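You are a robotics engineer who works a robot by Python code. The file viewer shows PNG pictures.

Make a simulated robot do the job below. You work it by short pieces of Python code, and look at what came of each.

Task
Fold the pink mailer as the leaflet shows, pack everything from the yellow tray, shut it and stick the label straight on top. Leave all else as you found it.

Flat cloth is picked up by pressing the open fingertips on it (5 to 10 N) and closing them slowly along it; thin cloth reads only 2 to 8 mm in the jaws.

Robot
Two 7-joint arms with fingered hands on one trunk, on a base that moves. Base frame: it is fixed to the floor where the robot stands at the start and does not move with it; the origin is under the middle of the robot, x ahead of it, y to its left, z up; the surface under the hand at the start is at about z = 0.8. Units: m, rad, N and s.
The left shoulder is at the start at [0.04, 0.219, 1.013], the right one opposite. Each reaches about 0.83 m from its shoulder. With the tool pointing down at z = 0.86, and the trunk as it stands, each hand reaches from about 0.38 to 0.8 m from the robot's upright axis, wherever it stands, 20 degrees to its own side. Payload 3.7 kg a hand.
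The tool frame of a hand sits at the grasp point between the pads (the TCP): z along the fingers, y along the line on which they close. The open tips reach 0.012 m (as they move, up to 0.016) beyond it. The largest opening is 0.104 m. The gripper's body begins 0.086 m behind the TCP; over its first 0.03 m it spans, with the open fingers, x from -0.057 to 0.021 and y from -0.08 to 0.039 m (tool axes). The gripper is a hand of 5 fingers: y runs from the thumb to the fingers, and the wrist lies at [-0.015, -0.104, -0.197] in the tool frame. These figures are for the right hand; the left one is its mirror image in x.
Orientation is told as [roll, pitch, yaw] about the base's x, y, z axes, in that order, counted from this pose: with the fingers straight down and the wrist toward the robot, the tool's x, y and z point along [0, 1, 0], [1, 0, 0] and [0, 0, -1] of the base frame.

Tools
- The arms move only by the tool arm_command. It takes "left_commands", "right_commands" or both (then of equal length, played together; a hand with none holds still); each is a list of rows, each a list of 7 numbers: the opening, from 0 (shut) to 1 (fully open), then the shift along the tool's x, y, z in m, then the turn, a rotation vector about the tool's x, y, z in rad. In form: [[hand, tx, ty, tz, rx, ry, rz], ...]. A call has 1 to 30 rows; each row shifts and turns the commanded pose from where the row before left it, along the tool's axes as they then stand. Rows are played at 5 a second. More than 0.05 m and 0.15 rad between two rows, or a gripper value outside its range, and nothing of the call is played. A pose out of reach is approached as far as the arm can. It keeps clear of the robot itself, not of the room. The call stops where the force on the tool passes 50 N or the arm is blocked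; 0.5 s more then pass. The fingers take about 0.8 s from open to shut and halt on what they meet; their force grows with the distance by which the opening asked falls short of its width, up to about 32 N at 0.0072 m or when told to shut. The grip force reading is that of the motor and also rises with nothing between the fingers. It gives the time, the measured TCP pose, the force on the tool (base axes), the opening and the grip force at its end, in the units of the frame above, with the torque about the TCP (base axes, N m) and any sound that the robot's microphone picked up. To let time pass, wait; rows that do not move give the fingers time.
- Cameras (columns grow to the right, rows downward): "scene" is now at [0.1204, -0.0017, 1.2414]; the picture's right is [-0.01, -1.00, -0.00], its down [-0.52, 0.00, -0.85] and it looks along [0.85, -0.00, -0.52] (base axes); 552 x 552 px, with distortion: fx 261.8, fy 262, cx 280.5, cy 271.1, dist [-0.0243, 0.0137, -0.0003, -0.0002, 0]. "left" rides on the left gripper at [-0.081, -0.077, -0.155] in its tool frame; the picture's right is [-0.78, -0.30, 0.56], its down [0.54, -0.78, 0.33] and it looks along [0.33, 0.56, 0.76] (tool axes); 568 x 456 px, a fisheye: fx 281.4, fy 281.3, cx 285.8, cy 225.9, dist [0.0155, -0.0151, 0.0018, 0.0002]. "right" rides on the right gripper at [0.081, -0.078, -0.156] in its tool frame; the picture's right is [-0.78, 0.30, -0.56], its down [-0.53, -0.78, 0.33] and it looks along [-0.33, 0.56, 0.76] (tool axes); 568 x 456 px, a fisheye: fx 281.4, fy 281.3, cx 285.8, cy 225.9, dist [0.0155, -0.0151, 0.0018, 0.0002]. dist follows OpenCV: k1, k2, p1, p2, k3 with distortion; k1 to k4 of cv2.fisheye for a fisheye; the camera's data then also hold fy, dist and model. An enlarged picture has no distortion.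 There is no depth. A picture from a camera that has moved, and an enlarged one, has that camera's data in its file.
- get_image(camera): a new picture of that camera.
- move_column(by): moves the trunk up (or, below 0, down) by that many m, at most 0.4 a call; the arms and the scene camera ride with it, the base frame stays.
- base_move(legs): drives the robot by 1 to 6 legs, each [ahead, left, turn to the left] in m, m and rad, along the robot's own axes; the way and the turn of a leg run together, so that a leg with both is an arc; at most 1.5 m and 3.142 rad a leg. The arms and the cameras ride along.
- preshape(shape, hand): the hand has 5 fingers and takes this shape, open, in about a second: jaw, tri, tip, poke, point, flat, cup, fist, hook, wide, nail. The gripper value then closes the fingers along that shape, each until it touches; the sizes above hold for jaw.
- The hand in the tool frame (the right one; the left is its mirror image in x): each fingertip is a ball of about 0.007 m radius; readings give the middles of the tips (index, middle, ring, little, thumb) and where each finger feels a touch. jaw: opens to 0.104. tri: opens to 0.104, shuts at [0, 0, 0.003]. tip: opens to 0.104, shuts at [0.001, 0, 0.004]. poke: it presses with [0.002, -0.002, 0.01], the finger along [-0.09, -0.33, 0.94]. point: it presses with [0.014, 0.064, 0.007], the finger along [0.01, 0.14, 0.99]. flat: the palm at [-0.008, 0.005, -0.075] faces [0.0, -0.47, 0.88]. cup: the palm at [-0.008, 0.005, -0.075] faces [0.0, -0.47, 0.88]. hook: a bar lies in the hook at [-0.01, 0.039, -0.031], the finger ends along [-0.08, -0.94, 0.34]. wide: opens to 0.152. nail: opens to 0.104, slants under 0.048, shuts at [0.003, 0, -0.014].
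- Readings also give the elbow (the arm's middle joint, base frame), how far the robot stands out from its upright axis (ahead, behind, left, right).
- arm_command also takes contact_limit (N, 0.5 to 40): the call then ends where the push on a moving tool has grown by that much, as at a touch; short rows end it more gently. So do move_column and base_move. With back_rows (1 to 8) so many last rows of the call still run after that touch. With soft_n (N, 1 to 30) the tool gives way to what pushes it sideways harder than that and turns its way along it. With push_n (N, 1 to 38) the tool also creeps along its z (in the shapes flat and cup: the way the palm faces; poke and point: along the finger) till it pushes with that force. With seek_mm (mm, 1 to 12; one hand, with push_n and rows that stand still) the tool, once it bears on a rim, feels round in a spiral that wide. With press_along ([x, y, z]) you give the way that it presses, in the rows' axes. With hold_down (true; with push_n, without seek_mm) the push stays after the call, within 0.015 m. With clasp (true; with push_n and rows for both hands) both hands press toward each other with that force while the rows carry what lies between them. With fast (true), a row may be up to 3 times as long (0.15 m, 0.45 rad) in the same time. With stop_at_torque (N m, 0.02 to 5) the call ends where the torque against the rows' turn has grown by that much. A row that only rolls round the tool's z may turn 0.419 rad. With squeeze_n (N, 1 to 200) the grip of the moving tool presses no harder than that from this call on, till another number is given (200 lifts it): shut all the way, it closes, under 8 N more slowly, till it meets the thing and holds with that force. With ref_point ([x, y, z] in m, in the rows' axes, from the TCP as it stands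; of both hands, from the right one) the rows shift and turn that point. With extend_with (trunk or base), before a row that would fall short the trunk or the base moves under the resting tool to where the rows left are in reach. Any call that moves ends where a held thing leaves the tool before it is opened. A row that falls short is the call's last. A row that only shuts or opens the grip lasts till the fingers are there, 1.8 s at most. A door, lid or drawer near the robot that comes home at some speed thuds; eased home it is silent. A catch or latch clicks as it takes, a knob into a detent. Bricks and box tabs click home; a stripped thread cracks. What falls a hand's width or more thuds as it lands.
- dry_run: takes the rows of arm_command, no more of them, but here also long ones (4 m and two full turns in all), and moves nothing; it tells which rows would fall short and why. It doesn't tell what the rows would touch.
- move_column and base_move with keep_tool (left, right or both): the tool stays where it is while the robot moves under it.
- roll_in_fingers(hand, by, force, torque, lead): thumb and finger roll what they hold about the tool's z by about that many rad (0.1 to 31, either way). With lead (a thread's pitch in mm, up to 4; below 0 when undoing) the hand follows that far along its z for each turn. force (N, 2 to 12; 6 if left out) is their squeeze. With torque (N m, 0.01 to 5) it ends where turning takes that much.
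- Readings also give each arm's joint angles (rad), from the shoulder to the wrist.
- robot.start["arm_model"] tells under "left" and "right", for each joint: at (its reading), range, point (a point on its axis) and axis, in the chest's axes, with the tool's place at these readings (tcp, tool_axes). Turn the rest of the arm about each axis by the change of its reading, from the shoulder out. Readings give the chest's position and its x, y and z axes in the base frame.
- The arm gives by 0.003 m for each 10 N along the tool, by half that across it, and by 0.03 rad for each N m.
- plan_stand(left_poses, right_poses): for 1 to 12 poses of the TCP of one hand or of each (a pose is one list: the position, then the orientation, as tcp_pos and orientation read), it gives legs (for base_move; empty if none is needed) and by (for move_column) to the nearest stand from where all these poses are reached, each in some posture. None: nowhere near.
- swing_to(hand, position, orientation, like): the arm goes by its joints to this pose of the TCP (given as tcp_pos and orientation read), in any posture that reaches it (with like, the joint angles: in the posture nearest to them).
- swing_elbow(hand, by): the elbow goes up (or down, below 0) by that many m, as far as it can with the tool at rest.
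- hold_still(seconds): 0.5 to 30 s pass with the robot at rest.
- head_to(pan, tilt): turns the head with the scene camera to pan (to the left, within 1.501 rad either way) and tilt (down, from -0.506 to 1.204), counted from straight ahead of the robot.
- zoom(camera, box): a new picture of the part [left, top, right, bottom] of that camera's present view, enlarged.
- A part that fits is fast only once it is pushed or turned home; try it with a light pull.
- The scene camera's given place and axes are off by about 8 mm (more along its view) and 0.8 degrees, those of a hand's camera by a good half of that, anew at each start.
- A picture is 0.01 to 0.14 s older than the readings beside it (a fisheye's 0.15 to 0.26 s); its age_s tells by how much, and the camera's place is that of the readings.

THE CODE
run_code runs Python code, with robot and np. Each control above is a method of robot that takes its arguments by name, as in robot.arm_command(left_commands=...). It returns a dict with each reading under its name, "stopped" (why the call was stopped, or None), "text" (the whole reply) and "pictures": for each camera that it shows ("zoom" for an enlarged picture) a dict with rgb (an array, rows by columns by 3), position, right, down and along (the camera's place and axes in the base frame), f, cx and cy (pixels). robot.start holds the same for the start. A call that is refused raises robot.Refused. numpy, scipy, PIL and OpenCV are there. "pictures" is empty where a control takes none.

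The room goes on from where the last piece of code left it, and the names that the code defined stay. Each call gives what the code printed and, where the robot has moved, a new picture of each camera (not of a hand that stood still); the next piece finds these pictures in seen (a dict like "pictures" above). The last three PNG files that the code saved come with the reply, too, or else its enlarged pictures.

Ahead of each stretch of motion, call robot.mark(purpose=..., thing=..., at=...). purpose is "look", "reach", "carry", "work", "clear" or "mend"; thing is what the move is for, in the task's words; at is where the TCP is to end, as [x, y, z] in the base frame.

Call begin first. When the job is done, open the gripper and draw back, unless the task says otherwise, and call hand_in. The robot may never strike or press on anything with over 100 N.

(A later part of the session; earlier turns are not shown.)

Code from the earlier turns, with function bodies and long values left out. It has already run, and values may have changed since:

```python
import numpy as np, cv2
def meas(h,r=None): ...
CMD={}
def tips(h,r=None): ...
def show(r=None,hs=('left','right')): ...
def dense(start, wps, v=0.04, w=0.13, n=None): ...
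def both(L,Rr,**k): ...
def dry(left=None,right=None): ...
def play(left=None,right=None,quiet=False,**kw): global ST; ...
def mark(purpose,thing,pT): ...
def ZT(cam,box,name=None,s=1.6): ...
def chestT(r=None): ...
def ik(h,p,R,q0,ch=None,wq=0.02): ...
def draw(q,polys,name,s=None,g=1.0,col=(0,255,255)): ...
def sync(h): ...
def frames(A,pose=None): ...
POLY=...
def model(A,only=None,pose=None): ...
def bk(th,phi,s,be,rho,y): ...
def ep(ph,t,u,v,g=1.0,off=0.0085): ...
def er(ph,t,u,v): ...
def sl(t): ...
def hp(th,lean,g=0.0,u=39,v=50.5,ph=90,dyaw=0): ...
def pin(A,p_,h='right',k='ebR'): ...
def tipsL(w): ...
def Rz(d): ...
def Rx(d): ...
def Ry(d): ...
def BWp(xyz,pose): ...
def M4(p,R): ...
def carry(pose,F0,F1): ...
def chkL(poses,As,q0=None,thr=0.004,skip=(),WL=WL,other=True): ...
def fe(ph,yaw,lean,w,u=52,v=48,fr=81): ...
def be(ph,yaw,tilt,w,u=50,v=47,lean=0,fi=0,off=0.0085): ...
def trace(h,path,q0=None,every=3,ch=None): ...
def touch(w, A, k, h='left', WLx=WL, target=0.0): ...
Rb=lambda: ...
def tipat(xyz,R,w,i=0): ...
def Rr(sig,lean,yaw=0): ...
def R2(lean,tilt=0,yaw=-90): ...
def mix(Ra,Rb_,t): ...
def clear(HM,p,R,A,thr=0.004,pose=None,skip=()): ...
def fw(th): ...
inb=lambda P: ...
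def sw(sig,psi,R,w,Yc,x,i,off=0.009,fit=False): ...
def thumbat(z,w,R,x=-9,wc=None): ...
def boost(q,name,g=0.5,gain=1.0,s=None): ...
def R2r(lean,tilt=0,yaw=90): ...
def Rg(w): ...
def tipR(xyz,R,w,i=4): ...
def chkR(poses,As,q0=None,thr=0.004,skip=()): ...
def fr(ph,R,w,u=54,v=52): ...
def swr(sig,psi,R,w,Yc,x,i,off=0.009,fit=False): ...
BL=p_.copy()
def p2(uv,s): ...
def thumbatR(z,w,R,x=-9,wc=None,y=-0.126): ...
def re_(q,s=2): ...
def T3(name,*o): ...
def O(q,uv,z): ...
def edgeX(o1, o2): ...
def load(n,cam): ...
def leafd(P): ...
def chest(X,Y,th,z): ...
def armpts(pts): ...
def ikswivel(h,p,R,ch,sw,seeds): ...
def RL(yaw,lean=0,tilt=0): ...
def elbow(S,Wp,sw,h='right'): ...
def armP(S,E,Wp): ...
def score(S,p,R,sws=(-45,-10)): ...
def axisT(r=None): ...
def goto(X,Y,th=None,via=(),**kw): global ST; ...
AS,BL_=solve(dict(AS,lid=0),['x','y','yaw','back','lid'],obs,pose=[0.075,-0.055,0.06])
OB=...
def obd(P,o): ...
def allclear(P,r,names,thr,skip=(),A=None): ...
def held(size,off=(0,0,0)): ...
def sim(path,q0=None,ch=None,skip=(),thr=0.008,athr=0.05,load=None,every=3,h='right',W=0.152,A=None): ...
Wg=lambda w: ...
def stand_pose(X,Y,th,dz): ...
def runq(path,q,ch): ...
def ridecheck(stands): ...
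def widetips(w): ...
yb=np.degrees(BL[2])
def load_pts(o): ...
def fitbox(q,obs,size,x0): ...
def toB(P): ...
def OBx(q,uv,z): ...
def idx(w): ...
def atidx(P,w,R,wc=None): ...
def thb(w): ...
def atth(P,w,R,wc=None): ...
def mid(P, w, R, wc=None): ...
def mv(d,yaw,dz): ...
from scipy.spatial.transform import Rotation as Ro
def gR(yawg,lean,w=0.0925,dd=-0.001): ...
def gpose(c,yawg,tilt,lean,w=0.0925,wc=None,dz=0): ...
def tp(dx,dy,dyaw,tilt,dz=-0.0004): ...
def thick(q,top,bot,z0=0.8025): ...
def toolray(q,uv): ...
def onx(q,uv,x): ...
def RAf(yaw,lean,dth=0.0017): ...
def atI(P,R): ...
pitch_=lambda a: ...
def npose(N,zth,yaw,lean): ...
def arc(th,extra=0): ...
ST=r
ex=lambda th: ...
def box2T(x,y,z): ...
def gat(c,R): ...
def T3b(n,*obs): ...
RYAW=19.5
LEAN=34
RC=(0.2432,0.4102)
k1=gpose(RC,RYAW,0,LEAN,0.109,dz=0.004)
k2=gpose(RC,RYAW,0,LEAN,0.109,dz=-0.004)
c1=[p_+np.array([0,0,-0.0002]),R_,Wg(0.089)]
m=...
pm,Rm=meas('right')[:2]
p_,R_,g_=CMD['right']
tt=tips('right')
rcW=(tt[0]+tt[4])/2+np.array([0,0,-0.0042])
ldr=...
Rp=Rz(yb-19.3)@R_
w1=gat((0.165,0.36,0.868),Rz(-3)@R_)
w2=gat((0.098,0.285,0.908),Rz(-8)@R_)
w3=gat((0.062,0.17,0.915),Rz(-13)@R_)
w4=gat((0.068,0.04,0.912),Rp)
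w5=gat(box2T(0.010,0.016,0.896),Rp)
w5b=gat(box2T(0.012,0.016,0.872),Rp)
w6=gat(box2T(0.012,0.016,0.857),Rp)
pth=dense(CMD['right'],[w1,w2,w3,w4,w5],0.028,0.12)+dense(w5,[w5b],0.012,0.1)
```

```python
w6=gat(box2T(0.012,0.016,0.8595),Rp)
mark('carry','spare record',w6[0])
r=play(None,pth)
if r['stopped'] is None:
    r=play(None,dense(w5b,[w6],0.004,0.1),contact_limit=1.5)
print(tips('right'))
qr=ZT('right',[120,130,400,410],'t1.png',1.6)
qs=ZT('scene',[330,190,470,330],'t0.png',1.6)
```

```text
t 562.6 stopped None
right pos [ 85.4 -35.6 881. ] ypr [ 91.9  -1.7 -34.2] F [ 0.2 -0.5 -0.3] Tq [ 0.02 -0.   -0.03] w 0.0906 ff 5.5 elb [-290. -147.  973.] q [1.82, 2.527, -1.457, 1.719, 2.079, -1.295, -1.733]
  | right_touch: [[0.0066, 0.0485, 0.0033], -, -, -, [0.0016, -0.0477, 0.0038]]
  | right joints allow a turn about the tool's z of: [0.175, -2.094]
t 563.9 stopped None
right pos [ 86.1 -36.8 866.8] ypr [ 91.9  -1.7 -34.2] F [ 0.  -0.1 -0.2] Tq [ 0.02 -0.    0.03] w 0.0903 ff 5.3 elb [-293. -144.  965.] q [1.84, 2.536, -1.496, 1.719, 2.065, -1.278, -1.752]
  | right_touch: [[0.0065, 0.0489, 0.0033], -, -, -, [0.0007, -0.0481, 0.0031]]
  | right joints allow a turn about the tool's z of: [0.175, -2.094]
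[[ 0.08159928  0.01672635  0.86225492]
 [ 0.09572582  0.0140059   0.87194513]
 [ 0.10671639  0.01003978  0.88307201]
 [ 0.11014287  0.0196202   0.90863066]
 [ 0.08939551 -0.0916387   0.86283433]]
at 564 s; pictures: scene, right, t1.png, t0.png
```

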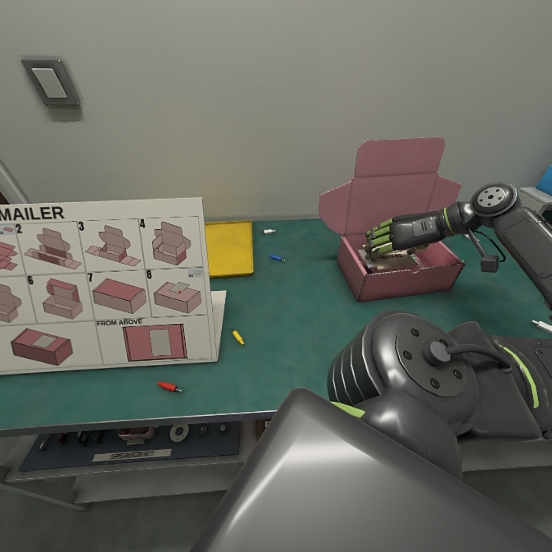

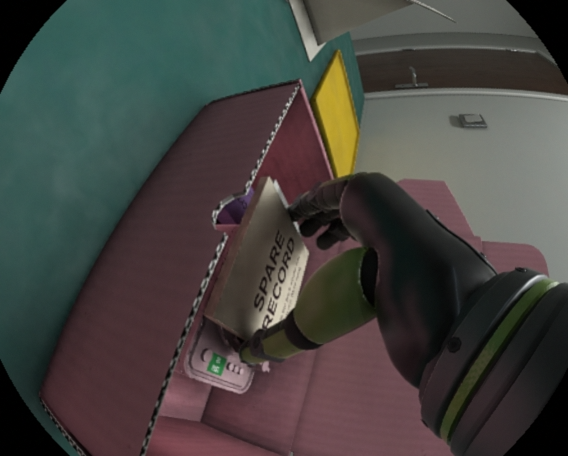

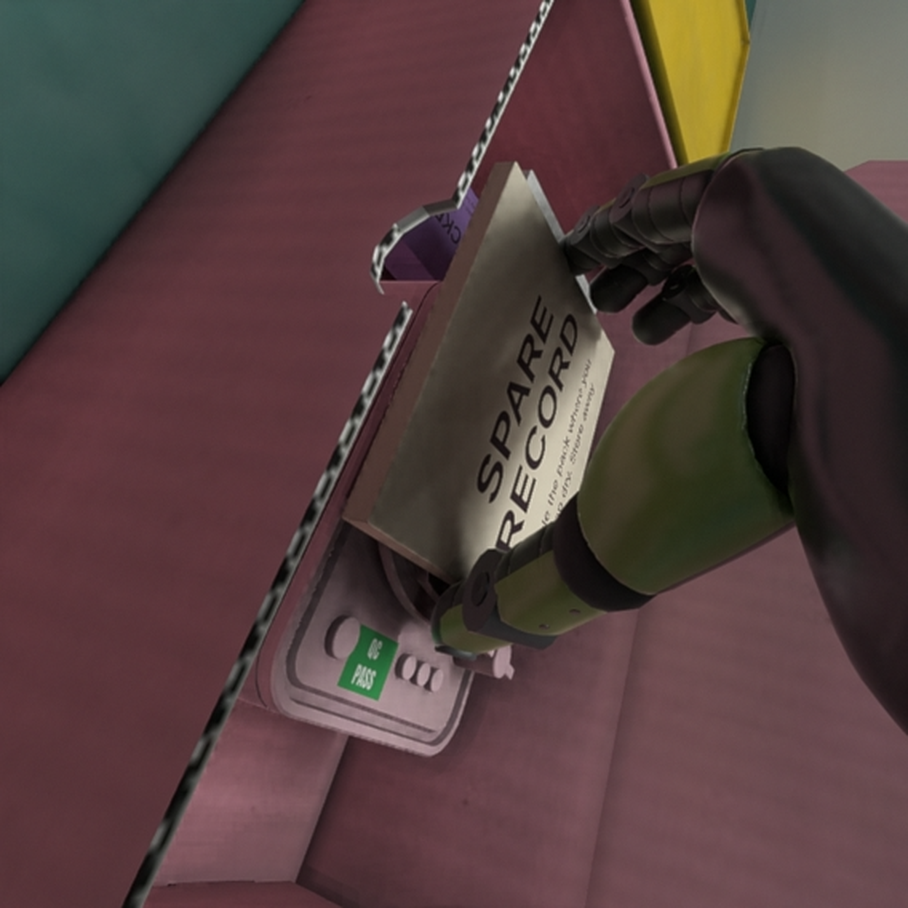

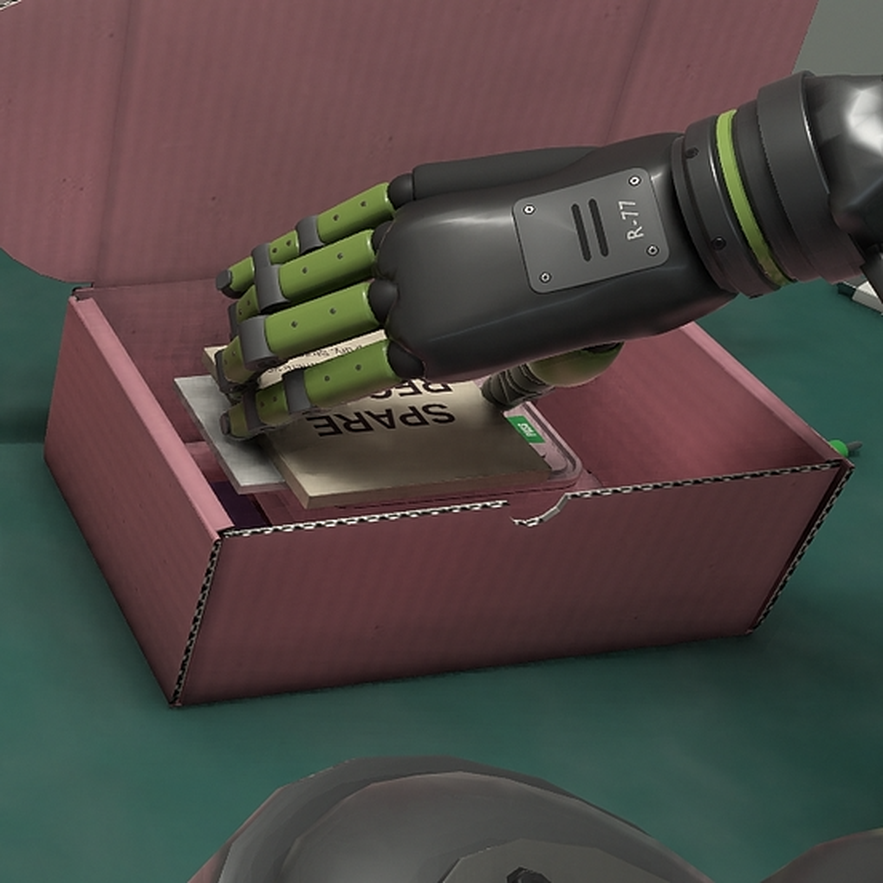

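```python
p_,R_,g_=CMD['right']
o1=[p_+np.array([0,0,0.0005]),R_,Wg(0.103)]; o2=[p_+np.array([0,0,0.002]),R_,Wg(0.108)]
o3=[p_+np.array([-0.002,0.0,0.020]),R_,Wg(0.108)]; o4=[p_+np.array([-0.02,0.0,0.055]),R_,Wg(0.1)]
mark('clear','spare record',o4[0])
r=play(None,[o1,o2]+dense(o2,[o3,o4],0.02,0.12))
qs=ZT('scene',[330,190,470,330],'t0.png',1.6)
ql=ZT('scene',[0,190,210,370],'t1.png',1.8)
```

```text
t 566.1 stopped None
right pos [ 67.5 -34.3 923.5] ypr [ 91.9  -1.7 -34.2] F [ 0.5  0.3 -0.1] Tq [-0.   -0.02  0.03] w 0.0947 ff 0.0 elb [-305. -148.  988.] q [1.765, 2.552, -1.326, 1.761, 2.128, -1.358, -1.662]
  | right joints allow a turn about the tool's z of: [1.047, -2.094]
at 566 s; pictures: scene, right, t0.png, t1.png
```

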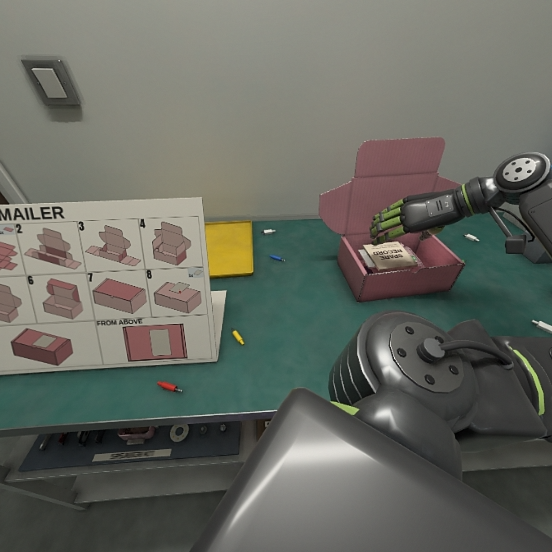

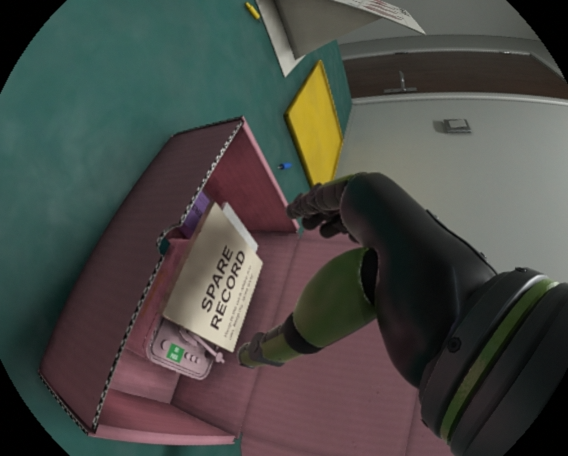

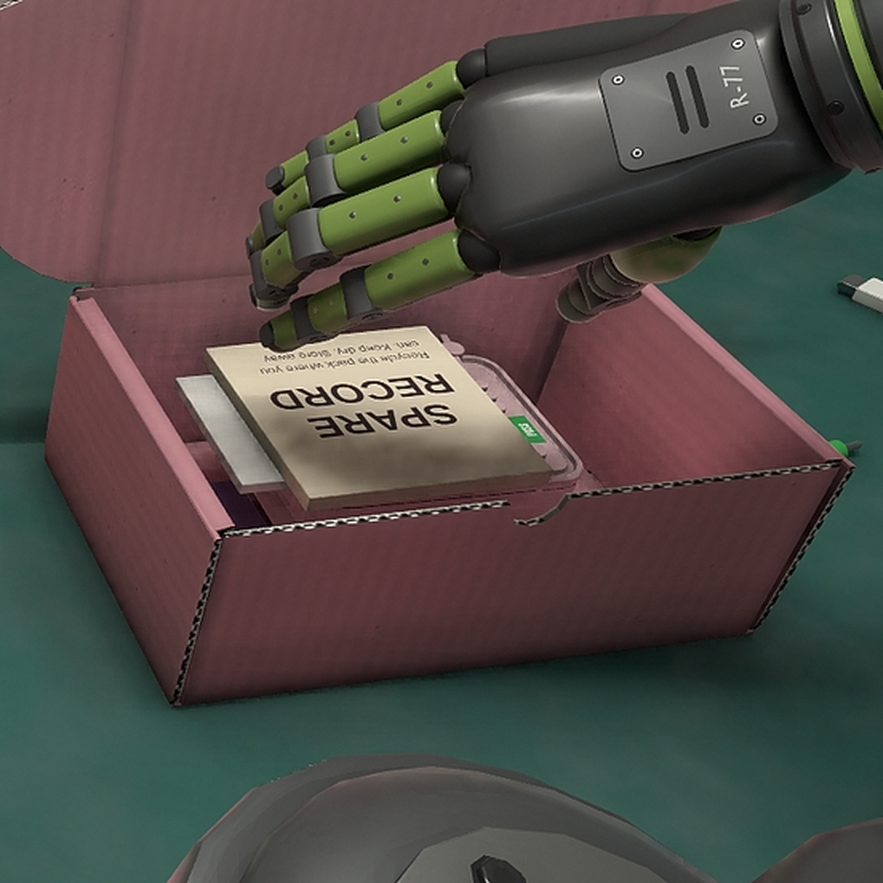

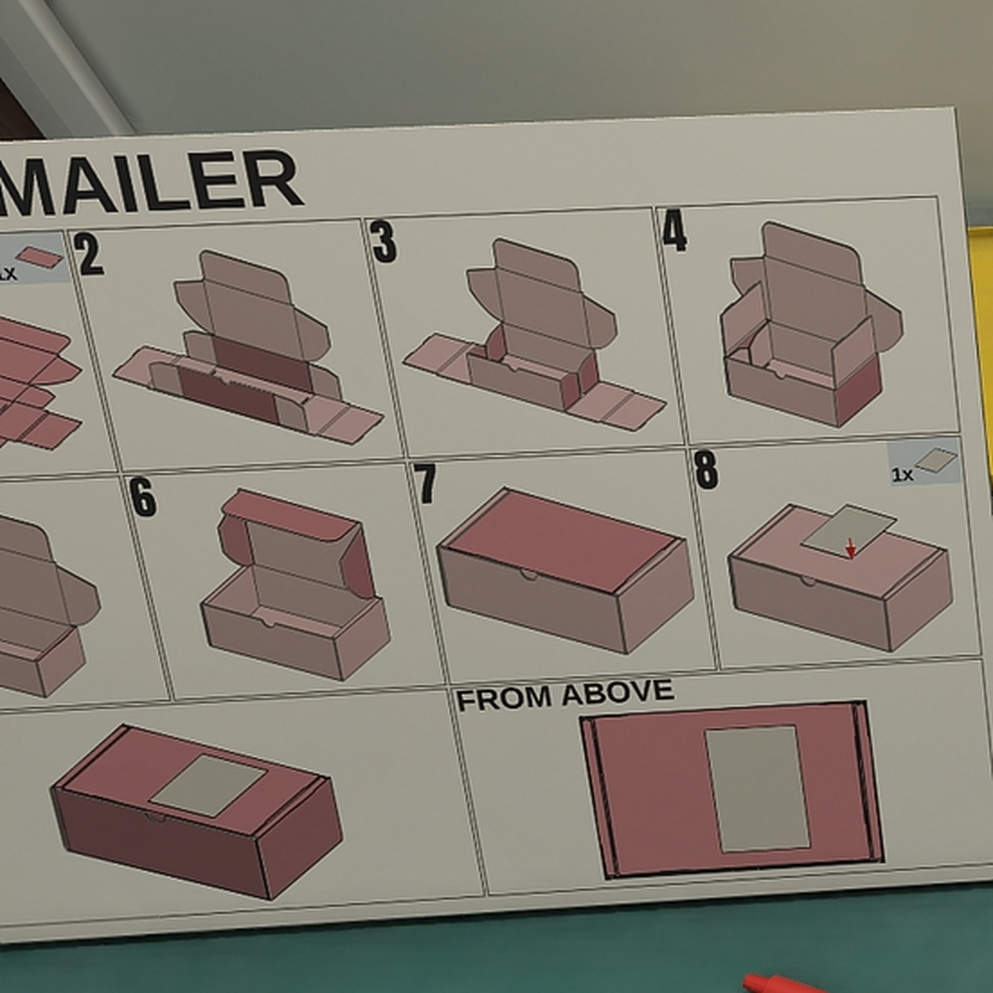

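```python
print({k:(np.array(v)*1000).round(1).tolist() for k,v in POLY.items() if k in ('lid','tuck','wL','wR','front','back')})
print(AS,BL)
```

```text
{'front': [[-74200.0, -115300.0], [-156700.0, -115300.0], [-156700.0, -11000.0], [-149000.0, -8000.0], [-146000.0, 0.0], [-149000.0, 8000.0], [-156700.0, 11000.0], [-156700.0, 115300.0], [-74200.0, 115300.0]], 'back': [[74200.0, -115300.0], [157000.0, -115300.0], [157000.0, 115300.0], [74200.0, 115300.0]], 'lid': [[157000.0, -106600.0], [299500.0, -106600.0], [299500.0, 106600.0], [157000.0, 106600.0]], 'tuck': [[299500.0, -103000.0], [362000.0, -103000.0], [376000.0, -88000.0], [376000.0, 88000.0], [362000.0, 103000.0], [299500.0, 103000.0]], 'wL': [[159000.0, 106600.0], [163000.0, 125000.0], [172000.0, 142000.0], [190000.0, 163000.0], [219000.0, 180500.0], [268400.0, 180500.0], [294800.0, 106600.0]], 'wR': [[159000.0, -106600.0], [163000.0, -125000.0], [172000.0, -142000.0], [190000.0, -163000.0], [219000.0, -180500.0], [268400.0, -180500.0], [294800.0, -106600.0]]}
{'front': np.float64(90.97820154889376), 'back': np.float64(85.78324439373505), 'ebR': 90, 'efL': 90, 'ebL': 90, 'owL': 90, 'spL': 90, 'iwL': 90, 'efR': 90, 'roll': 0, 'dz': 0, 'owR': 90, 'spR': 90, 'iwR': 90, 'lid': np.float64(-3.0925133698598115)} [ 0.07338206 -0.05098607  0.06336656]
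at 566 s; pictures: none, as the robot has not moved
```

```python
print(chestT(), axisT())
def chAt(X,Y,th,z=1.15): return (np.array([X,Y,z])+Rz(th)@np.array([0.004,0,0]),Rz(th))
x0,y0,h0_=axisT()
OB['record']=(tuple(box2T(0.012,0.016,0.8575)),yb,(0.049,0.049,0.0033))
q_=np.array(ST['right_joint angles']); pk=[CMD['right'][0]+np.array([0,0,0.12]),CMD['right'][1],CMD['right'][2]]
for X,Y,th in [(x0,y0,52),(x0,y0,39),(x0,y0,26),(x0,y0,13),(x0,y0,0),(-0.504,0.16,0),(-0.504,0.05,0),(-0.505,-0.055,0)]:
    print(round(X,3),round(Y,3),th,end=' '); q_=sim([pk],q0=q_,ch=chAt(X,Y,th),thr=0.05,athr=0.05)
ridecheck([(x0,y0,52,0.12),(x0,y0,35,0.12),(x0,y0,18,0.12),(x0,y0,0,0.12),(-0.504,0.1,0,0.12),(-0.505,-0.055,0,0.12)])
```

```text
(array([-0.49812527,  0.26951559,  1.0318    ]), array([[ 6.14521454e-01, -7.88956522e-01,  2.92529523e-06],
       [ 7.88956522e-01,  6.14521454e-01, -1.58113612e-03],
       [ 1.30000000e-03,  1.00000000e-03,  1.00000000e+00]])) (np.float64(-0.5020454296094237), np.float64(0.268939121436457), 0.9066)
-0.502 0.269 52 0 [  65  -34 1043] [ 1.76  2.55 -1.33  1.75  2.13 -1.36 -1.66] e0 [-304 -147 1107]   
-0.502 0.269 39 0 [  65  -34 1043] [ 1.75  2.24 -1.41  1.8   2.11 -1.23 -1.58] e0 [-306 -189 1122]   
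-0.502 0.269 26 0 [  65  -34 1043] [ 1.72  1.89 -1.47  1.77  2.11 -1.12 -1.52] e0 [-305 -220 1141]   
-0.502 0.269 13 0 [  65  -34 1043] [ 1.69  1.52 -1.5   1.67  2.11 -1.05 -1.51] e0 [-305 -233 1157]   
-0.502 0.269 0 0 [  65  -34 1043] [ 1.66  1.13 -1.5   1.49  2.14 -1.03 -1.55] e0 [-308 -228 1166]   
-0.504 0.16 0 0 [  65  -34 1043] [ 1.71  0.98 -1.56  1.65  1.96 -0.86 -1.22] e0 [-270 -311 1177]   
-0.504 0.05 0 0 [  65  -34 1043] [ 1.75  0.75 -1.63  1.69  1.75 -0.75 -0.87] e0 [-219 -370 1195]   
-0.505 -0.055 0 0 [  65  -34 1043] [ 1.78  0.47 -1.67  1.6   1.59 -0.7  -0.6 ] e0 [-177 -400 1211]   
-0.5020454296094237 0.268939121436457 52 0.12 [{}, {}]
-0.5020454296094237 0.268939121436457 35 0.12 [{}, {}]
-0.5020454296094237 0.268939121436457 18 0.12 [{}, {}]
-0.5020454296094237 0.268939121436457 0 0.12 [{}, {}]
-0.504 0.1 0 0.12 [{}, {}]
-0.505 -0.055 0 0.12 [{}, {}]
at 566 s; pictures: none, as the robot has not moved
```

```python
mark('reach','pink mailer',pk[0])
ST=robot.move_column(by=0.12); sync('left'); sync('right'); show()
x0,y0,h0_=axisT()
goto(-0.505,-0.055,0,via=[(x0,y0,0)],keep_tool='right')
ST=robot.head_to(pan=0.0,tilt=0.6); sync('left'); sync('right')
print(chestT()[0])
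```

```text
t 568.1 stopped None
left pos [-300.4  635.2 1070.6] ypr [-45.9 -20.1  26.9] F [-0.4 -0.  -0.6] Tq [-0.    0.03 -0.02] w 0.0201 ff 0.0 elb [-760.  728. 1197.] q [1.847, 1.07, -1.681, 2.162, -1.044, 0.552, 2.25]
right pos [  67.1  -34.6 1042.6] ypr [ 91.9  -1.7 -34.2] F [ 0.9 -0.2 -0.5] Tq [0.   0.02 0.02] w 0.0947 ff 0.1 elb [-304. -150. 1107.] q [1.751, 2.55, -1.318, 1.756, 2.138, -1.358, -1.663]
legs [[0.0, 0.0, -0.907], [-0.003, -0.324, 0.0]]
axis -0.4982 -0.0542 1.24
t 582.5 stopped None
left pos [ -87.    24.7 1070.1] ypr [-96.9 -20.1  27. ] F [ 0.  -0.1 -0.2] Tq [ 0.    0.02 -0.02] w 0.0201 ff 0.1 elb [-304.  441. 1193.] q [1.854, 1.072, -1.679, 2.168, -1.045, 0.553, 2.258]
right pos [  67.7  -27.7 1043.3] ypr [ 92.1  -1.5 -33.9] F [-0.3 -0.5  1.1] Tq [0.05 0.02 0.  ] w 0.0947 ff 0.0 elb [-169. -399. 1211.] q [1.81, 0.501, -1.686, 1.628, 1.602, -0.705, -0.585]
[-0.49342165 -0.05081499  1.1464    ]
at 584 s; pictures: scene, right, left
```

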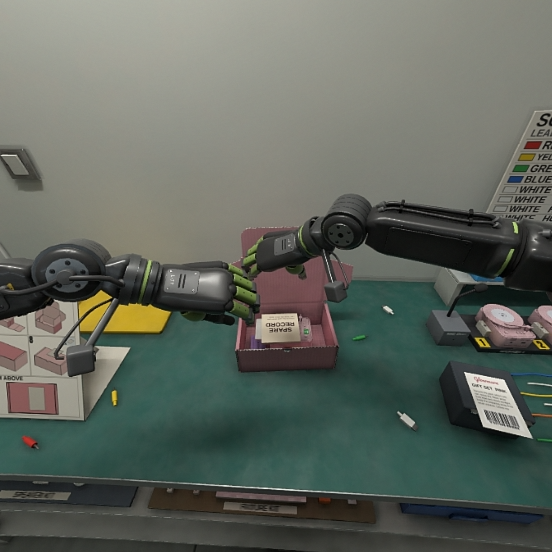

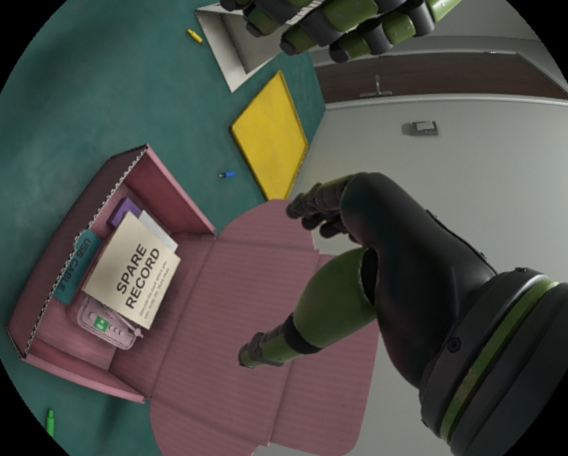

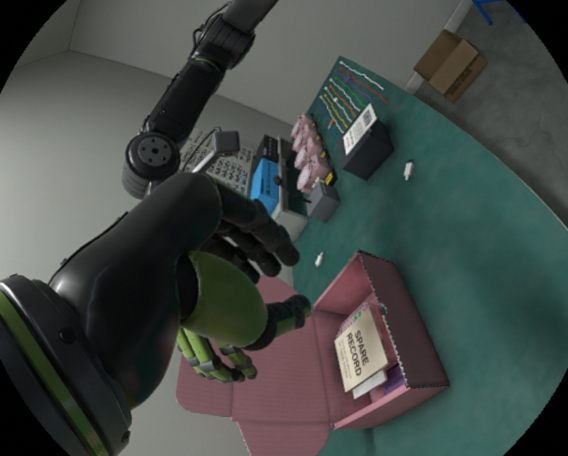

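```python
qs=ZT('scene',[200,215,380,395],None,1.6)
qr=ZT('right',[0,130,400,456],None,1.6)
ql=ZT('left',[160,230,480,456],None,1.6)
Mo=model(AS); print(type(Mo))
polys=list(Mo.values()) if isinstance(Mo,dict) else Mo
draw(qs,polys,'t0.png'); draw(qr,polys,'t1.png'); draw(ql,polys,'t2.png')
F_=frames(AS); print(F_['lid'])
```

```text
<class 'list'>
[[ 0.12696973 -0.06332417 -0.98988319  0.13357495]
 [ 0.00805642  0.99799301 -0.06280959 -0.04716674]
 [ 0.99187387  0.          0.12722507  0.72785166]
 [ 0.          0.          0.          1.        ]]
at 584 s; pictures: t0.png, t1.png, t2.png
```

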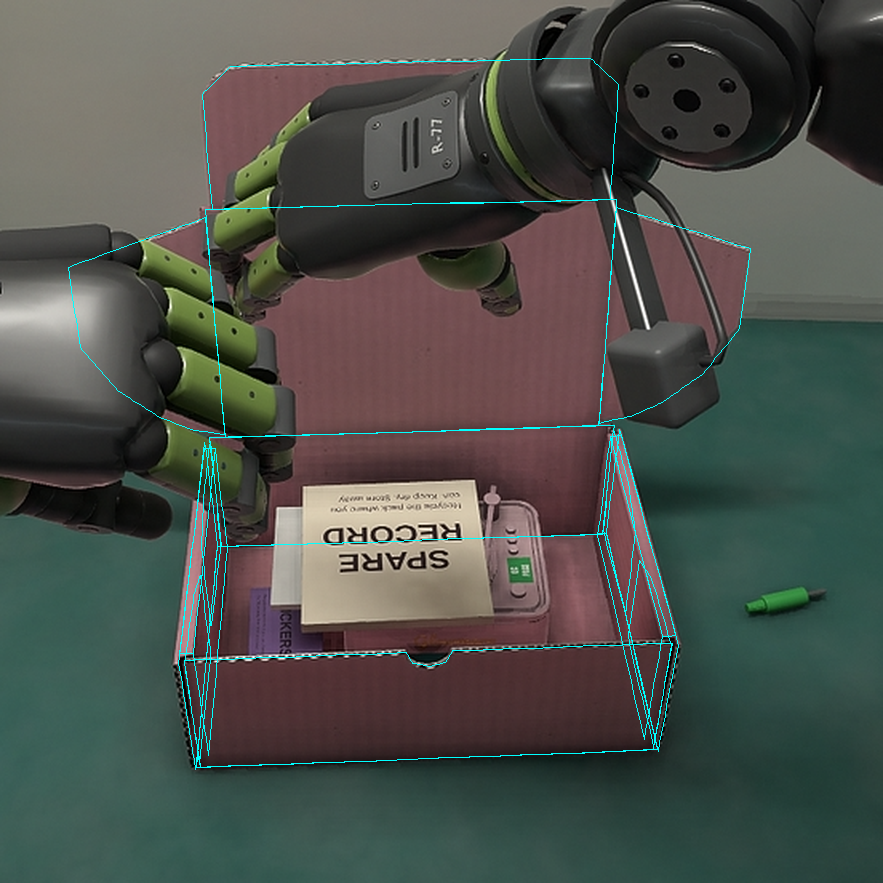

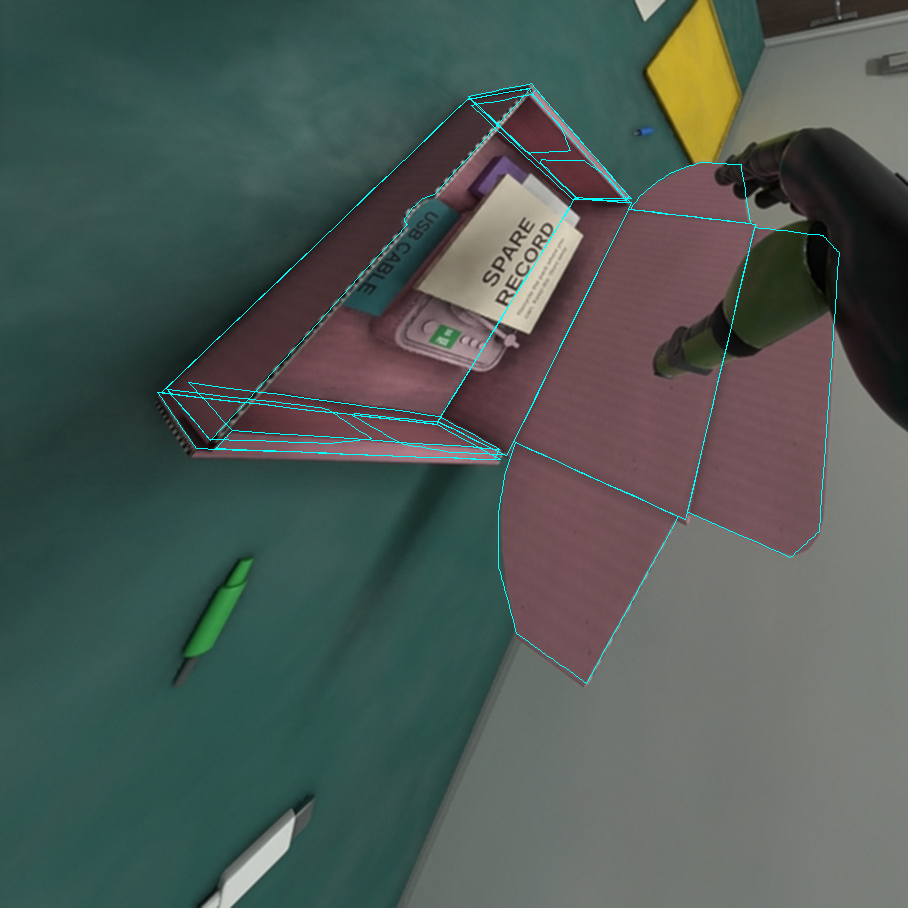

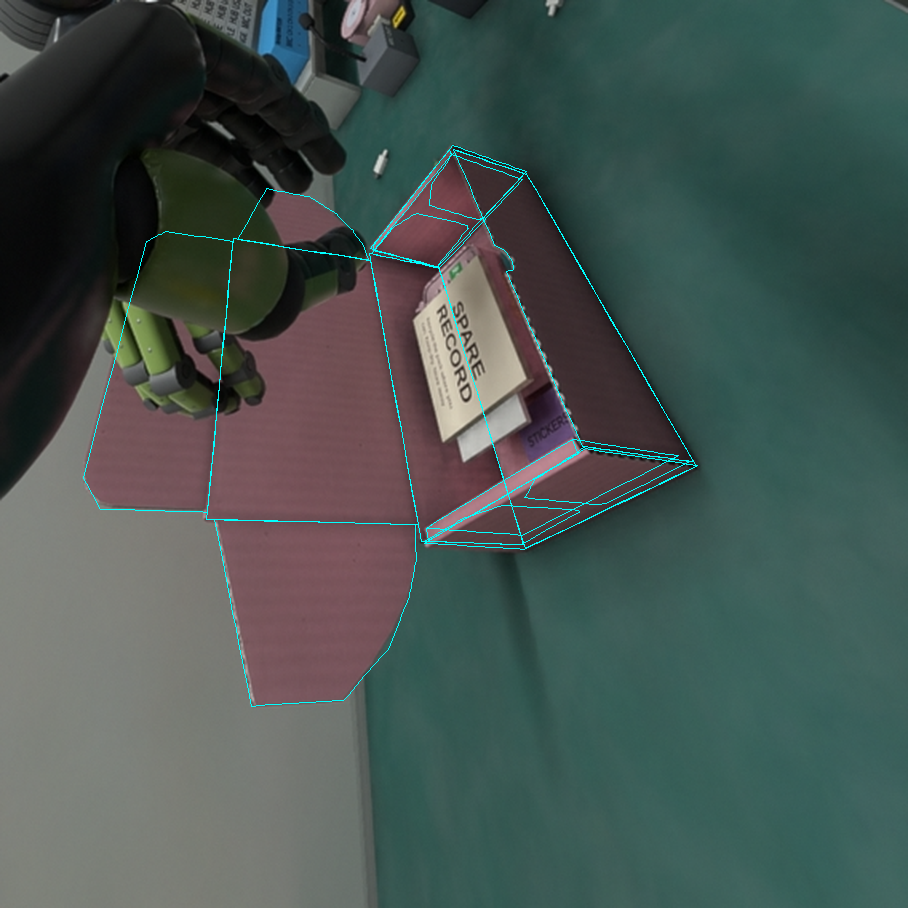

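```python
F_=frames(AS); FL=F_['lid']
gL,yL,nL=FL[:3,0],FL[:3,1],FL[:3,2]
HG=(FL@np.array([0.157,0,0,1]))[:3]; print('hinge',HG)
MX=np.diag([-1.,1,1])
def thL(w,h): return thb(w)*([-1,1,1] if h=='left' else 1)
def wingpose(h,phi,w,p,s=0.053,u=0.074,du=0,e=0.0094):
    sg=1 if h=='left' else -1; f=np.radians(phi)
    P=HG+(u+du)*gL+sg*yL*(0.1066+s*np.cos(f)+e*np.sin(f))+nL*(s*np.sin(f)-e*np.cos(f))
    z=-sg*yL*np.cos(np.radians(p))-gL*np.sin(np.radians(p)); y=-nL
    R=np.c_[np.cross(y,z),y,z]
    return [P-R@thL(w,h),R,Wg(w)]
W0=0.062
def approach(h):
    sg=1 if h=='left' else -1
    a=wingpose(h,-14,W0,48,du=0.075,s=0.056); b=wingpose(h,-14,W0,48,du=0.03,s=0.055); c=wingpose(h,-13,W0,47)
    m=wingpose(h,-14,W0,52,du=0.095,s=0.056); m=[m[0]+nL*0.11,m[1],m[2]]
    return [m,a,b,c]
aL,aR=approach('left'),approach('right')
from scipy.spatial.transform import Slerp
def halfway(A,B,t): return Slerp([0,1],Ro.from_matrix([A,B]))(t).as_matrix()
aL[0][1]=halfway(CMD['left'][1],aL[1][1],0.72); aR[0][1]=halfway(CMD['right'][1],aR[1][1],0.72)
pL,pR=both(aL,aR,v=0.04,w=0.14)
print(len(pL))
print('LEFT'); qL=sim(pL,h='left',every=4,thr=0.008,athr=0.02)
print('RIGHT'); qR=sim(pR,h='right',every=4,thr=0.008,athr=0.02)
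print(dry(pL,pR))
```

```text
hinge [ 0.15350919 -0.04590188  0.88357586]
17
LEFT
0 [ -71   37 1071] [ 1.85  1.08 -1.7   2.12 -1.03  0.55  2.33] e0 [-303  443 1190]   
4 [   2   79 1068] [ 1.87  1.04 -1.77  1.87 -0.95  0.55  2.64] e0 [-294  438 1194]   
8 [  85  107 1062] [ 1.89  0.89 -1.88  1.53 -0.87  0.57  2.99] e0 [-257  408 1207]   
12 [ 194  118 1048] [ 1.96  0.46 -2.37  0.9  -0.15  0.67  3.  ] e0 [-187  303 1242]   
13 [ 221  120 1038] [ 1.89  0.31 -2.57  0.63  0.14  0.79  3.  ] e3 [-165  262 1225]   
14 [ 232  120 1025] [ 1.83  0.31 -2.57  0.6   0.21  0.77  3.  ] e20 [-161  262 1209]   
15 [227 119 988] [ 1.79  0.31 -2.57  0.62  0.21  0.73  3.  ] e12 [-159  262 1196]   
16 [221 117 951] [ 1.74  0.31 -2.57  0.64  0.21  0.68  3.  ] e3 [-157  261 1182]   
RIGHT
0 [  67  -58 1048] [ 1.81  0.58 -1.67  1.65  1.65 -0.72 -0.54] e0 [-179 -421 1210]   
4 [  86 -151 1057] [ 1.78  0.77 -1.63  1.55  1.87 -0.79 -0.37] e0 [-210 -470 1197]   
8 [ 124 -201 1059] [ 1.75  0.77 -1.62  1.3   2.03 -0.86 -0.15] e0 [-209 -470 1190]   
12 [ 208 -204 1049] [ 1.67  0.46 -1.59  0.63  2.2  -1.01  0.01] e0 [-156 -385 1177]   
13 [ 238 -202 1039] [ 1.64  0.21 -1.54  0.13  2.25 -1.13 -0.09] e6 [-136 -309 1169]   
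14 [ 252 -201 1025] [ 1.61  0.21 -1.55  0.13  2.26 -1.08  0.03] e13 [-135 -308 1160]   
15 [ 247 -200  989] [ 1.55  0.21 -1.54  0.13  2.27 -1.05 -0.01] e10 [-135 -308 1142]   
16 [ 241 -199  951] [ 1.48  0.21 -1.51  0.13  2.3  -1.02 -0.07] e7 [-136 -309 1121]   
left hand would fall short: row 15 (row 15: joint 3, 7 at its end (1 is at the shoulder); short by 0.017 m and 0.14 rad; another posture of the arm reaches the last pose; with extend_with the robot looks for a place from which the rows are in reach)
right hand would fall short: row 14, 15 (row 14: joint 4 at its end (1 is at the shoulder); short by 0.013 m and 0.052 rad; no clear posture reaches the last pose from here; it does with the base 0.1 m ahead and 0.0 to the left; it does with the tool turned by [0.262, -0.349, -0.297] rad about the base axes; with extend_with the robot looks for a place from which the rows are in reach)
left fingertips at the last pose, as now bent (base frame): [[0.902, -0.076, 0.95], [0.904, -0.064, 0.938], [0.907, -0.05, 0.93], [0.914, -0.031, 0.928], [0.869, -0.062, 0.951]]
right fingertips at the last pose, as now bent (base frame): [[0.862, -0.38, 0.945], [0.857, -0.391, 0.933], [0.854, -0.405, 0.925], [0.846, -0.428, 0.928], [0.75, -0.355, 0.956]]
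at 584 s; pictures: scene
```

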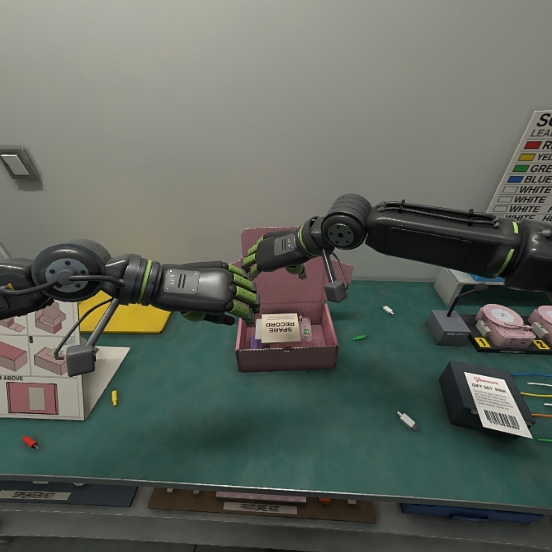

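```python
def wingpose(h,phi,w,p,bk=0,s=0.053,u=0.074,du=0,e=0.0094):
    sg=1 if h=='left' else -1; f=np.radians(phi)
    P=HG+(u+du)*gL+sg*yL*(0.1066+s*np.cos(f)+e*np.sin(f))+nL*(s*np.sin(f)-e*np.cos(f))
    z=-sg*yL*np.cos(np.radians(p))-gL*np.sin(np.radians(p)); y=-nL
    R=Ro.from_rotvec(sg*gL*np.radians(bk)).as_matrix()@np.c_[np.cross(y,z),y,z]
    return [P-R@thL(w,h),R,Wg(w)]
print(wingpose('right',0,0.02,45,22)[1][:,2],wingpose('left',0,0.02,45,22)[1][:,2])
def approach(h):
    a=wingpose(h,-22,0.02,42,20,du=0.072,s=0.066); b=wingpose(h,-22,0.02,42,20,du=0.035,s=0.066); c=wingpose(h,-21,0.02,42,20,s=0.063,du=0.004)
    m=[a[0]+nL*0.10+np.array([0,0,0.005]),a[1],a[2]]
    return [m,a,b,c]
aL,aR=approach('left'),approach('right')
aR[0][1]=halfway(CMD['right'][1],aR[1][1],0.8)
pR=dense(CMD['right'],aR,0.04,0.14)
print('RIGHT',len(pR)); qR=sim(pR,h='right',every=3,thr=0.008,athr=0.02)
qs0=np.array([1.6,0.8,-1.4,1.4,2.0,-0.7,-0.2])
for _ in range(6): qsw,e_,pts_=ik('left',aL[0][0],aL[0][1],qs0 if _==0 else qsw)
print('left swing target',qsw.round(2),e_,pts_[3])
pL=dense(aL[0],aL[1:],0.04,0.14)
print('LEFT'); qL=sim(pL,q0=qsw,h='left',every=3,thr=0.008,athr=0.02)
SW=[(-8,0.02,42,20,0.058),(8,0.02,42,20,0.056),(24,0.026,41,18,0.055),(40,0.036,40,15,0.054),(55,0.046,39,12,0.053),(70,0.056,38,9,0.053),(85,0.062,36,6,0.053),(100,0.062,35,3,0.053),(113,0.058,34,1,0.053),(125,0.051,33,0,0.053),(136,0.043,32,0,0.053),(146,0.035,31,0,0.053),(154,0.028,30,0,0.053)]
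for h,q_ in (('left',qL),('right',qR)):
    print(h)
    for ph,w,p,bk,s in SW:
        print(ph,end=' '); q_=sim([wingpose(h,ph,w,p,bk,s)],q0=q_,h=h,thr=0.007,athr=0.025,A={**AS,'wL':max(ph,0),'wR':max(ph,0)})
```

```text
[ 0.13090943  0.66524286 -0.73506099] [ 0.21394236 -0.64336149 -0.73506099]
RIGHT 18
0 [  67  -58 1044] [ 1.8   0.59 -1.68  1.67  1.61 -0.69 -0.5 ] e0 [-180 -424 1208]   
3 [  76 -130 1043] [ 1.78  0.79 -1.67  1.69  1.68 -0.65 -0.28] e0 [-213 -474 1194]   
6 [  96 -184 1042] [ 1.75  0.89 -1.67  1.62  1.76 -0.63 -0.05] e0 [-233 -497 1185]   
9 [ 124 -217 1041] [ 1.74  0.9  -1.7   1.5   1.8  -0.61  0.24] e0 [-235 -500 1181]   
12 [ 161 -228 1038] [ 1.74  0.83 -1.75  1.35  1.82 -0.61  0.59] e0 [-221 -485 1184]   
15 [ 258 -222 1024] [ 1.63  0.48 -1.66  0.71  2.01 -0.72  0.65] e0 [-158 -393 1162]   
17 [ 249 -221  954] [ 1.52  0.52 -1.69  0.79  1.99 -0.59  0.69] e0 [-163 -403 1130]   
left swing target [ 1.53  0.87 -1.41  1.57  1.27 -0.84  1.5 ] 1.31689622455927e-10 [-0.24397027  0.40385953  1.14090808]
LEFT
0 [ 183  139 1037] [ 1.53  0.75 -1.4   1.32  1.35 -0.82  1.34] e0 [-217  376 1139]   
3 [ 236  142 1013] [ 1.49  0.57 -1.36  0.97  1.46 -0.77  1.08] e0 [-186  331 1127]   
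5 [226 139 954] [ 1.39  0.6  -1.39  1.03  1.41 -0.67  1.13] e0 [-193  338 1100]   
left
-8 0 [212 139 951] [ 1.38  0.65 -1.4   1.13  1.36 -0.66  1.21] e0 [-202  351 1099]   
8 0 [196 139 953] [ 1.38  0.7  -1.41  1.23  1.3  -0.67  1.3 ] e0 [-212  365 1101] {'wL': 'thumb2 6'}  
24 0 [182 134 955] [ 1.37  0.74 -1.41  1.3   1.32 -0.65  1.29] e0 [-220  374 1099]   
40 0 [170 124 957] [ 1.35  0.76 -1.39  1.34  1.36 -0.64  1.24] e0 [-225  379 1096]   
55 0 [161 112 958] [ 1.33  0.77 -1.38  1.36  1.42 -0.62  1.18] e0 [-227  380 1093]   
70 0 [154  98 959] [ 1.32  0.76 -1.36  1.37  1.48 -0.61  1.11] e0 [-226  379 1089] {'wL': 'thumb3 6'}  
85 0 [150  82 960] [ 1.29  0.74 -1.33  1.36  1.55 -0.6   1.02] e0 [-224  374 1082] {'wL': 'thumb3 2'}  
100 0 [149  66 960] [ 1.27  0.7  -1.3   1.32  1.62 -0.61  0.93] e0 [-218  365 1076] {'wL': 'thumb3 -0'}  
113 0 [151  52 959] [ 1.25  0.66 -1.28  1.28  1.68 -0.61  0.85] e0 [-212  355 1070] {'wL': 'thumb3 -3'}  
125 0 [156  41 959] [ 1.24  0.63 -1.26  1.24  1.71 -0.61  0.81] e0 [-206  345 1066] {'wL': 'thumb3 -7'}  
136 0 [162  32 958] [ 1.24  0.59 -1.25  1.2   1.72 -0.6   0.8 ] e0 [-202  337 1063] {'wL': 'thumb3 -7'}  
146 0 [168  26 957] [ 1.23  0.56 -1.24  1.16  1.73 -0.6   0.77] e0 [-197  328 1060] {'wL': 'thumb3 -8'}  
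154 0 [174  21 957] [ 1.22  0.54 -1.22  1.12  1.76 -0.6   0.74] e0 [-194  321 1057] {'lid': 'thumb3 -2', 'wL': 'thumb3 -9'}  
right
-8 0 [ 235 -222  951] [ 1.54  0.58 -1.74  0.91  1.95 -0.54  0.78] e0 [-172 -421 1136]   
8 0 [ 219 -224  953] [ 1.57  0.64 -1.79  1.04  1.89 -0.51  0.88] e0 [-182 -438 1144] {'wR': 'thumb2 6'}  
24 0 [ 204 -221  955] [ 1.57  0.69 -1.77  1.11  1.9  -0.5   0.86] e0 [-190 -450 1143]   
40 0 [ 191 -212  957] [ 1.55  0.72 -1.74  1.16  1.94 -0.5   0.8 ] e0 [-195 -458 1139]   
55 0 [ 180 -201  958] [ 1.52  0.73 -1.7   1.19  1.98 -0.51  0.73] e0 [-198 -460 1133]   
70 0 [ 172 -188  959] [ 1.49  0.73 -1.65  1.2   2.02 -0.53  0.67] e0 [-198 -460 1127] {'wR': 'thumb3 6'}  
85 0 [ 166 -173  960] [ 1.45  0.72 -1.59  1.19  2.08 -0.55  0.58] e0 [-196 -457 1117] {'wR': 'thumb3 2'}  
100 0 [ 163 -157  960] [ 1.42  0.68 -1.54  1.15  2.13 -0.58  0.51] e0 [-191 -448 1109] {'wR': 'thumb3 -0'}  
113 0 [ 164 -143  959] [ 1.39  0.65 -1.51  1.11  2.16 -0.61  0.45] e0 [-186 -438 1102] {'wR': 'thumb3 -3'}  
125 0 [ 167 -132  959] [ 1.38  0.61 -1.48  1.08  2.18 -0.62  0.42] e0 [-181 -429 1097] {'wR': 'thumb3 -7'}  
136 0 [ 171 -123  958] [ 1.37  0.58 -1.47  1.04  2.19 -0.62  0.41] e0 [-177 -420 1094] {'wR': 'thumb3 -7'}  
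146 0 [ 177 -115  957] [ 1.36  0.55 -1.45  1.    2.21 -0.62  0.39] e0 [-173 -412 1090] {'wR': 'thumb3 -8'}  
154 0 [ 182 -110  957] [ 1.34  0.52 -1.43  0.96  2.23 -0.63  0.36] e0 [-169 -403 1086] {'lid': 'thumb3 -2', 'wR': 'thumb3 -9'}
at 584 s; pictures: none, as the robot has not moved
```

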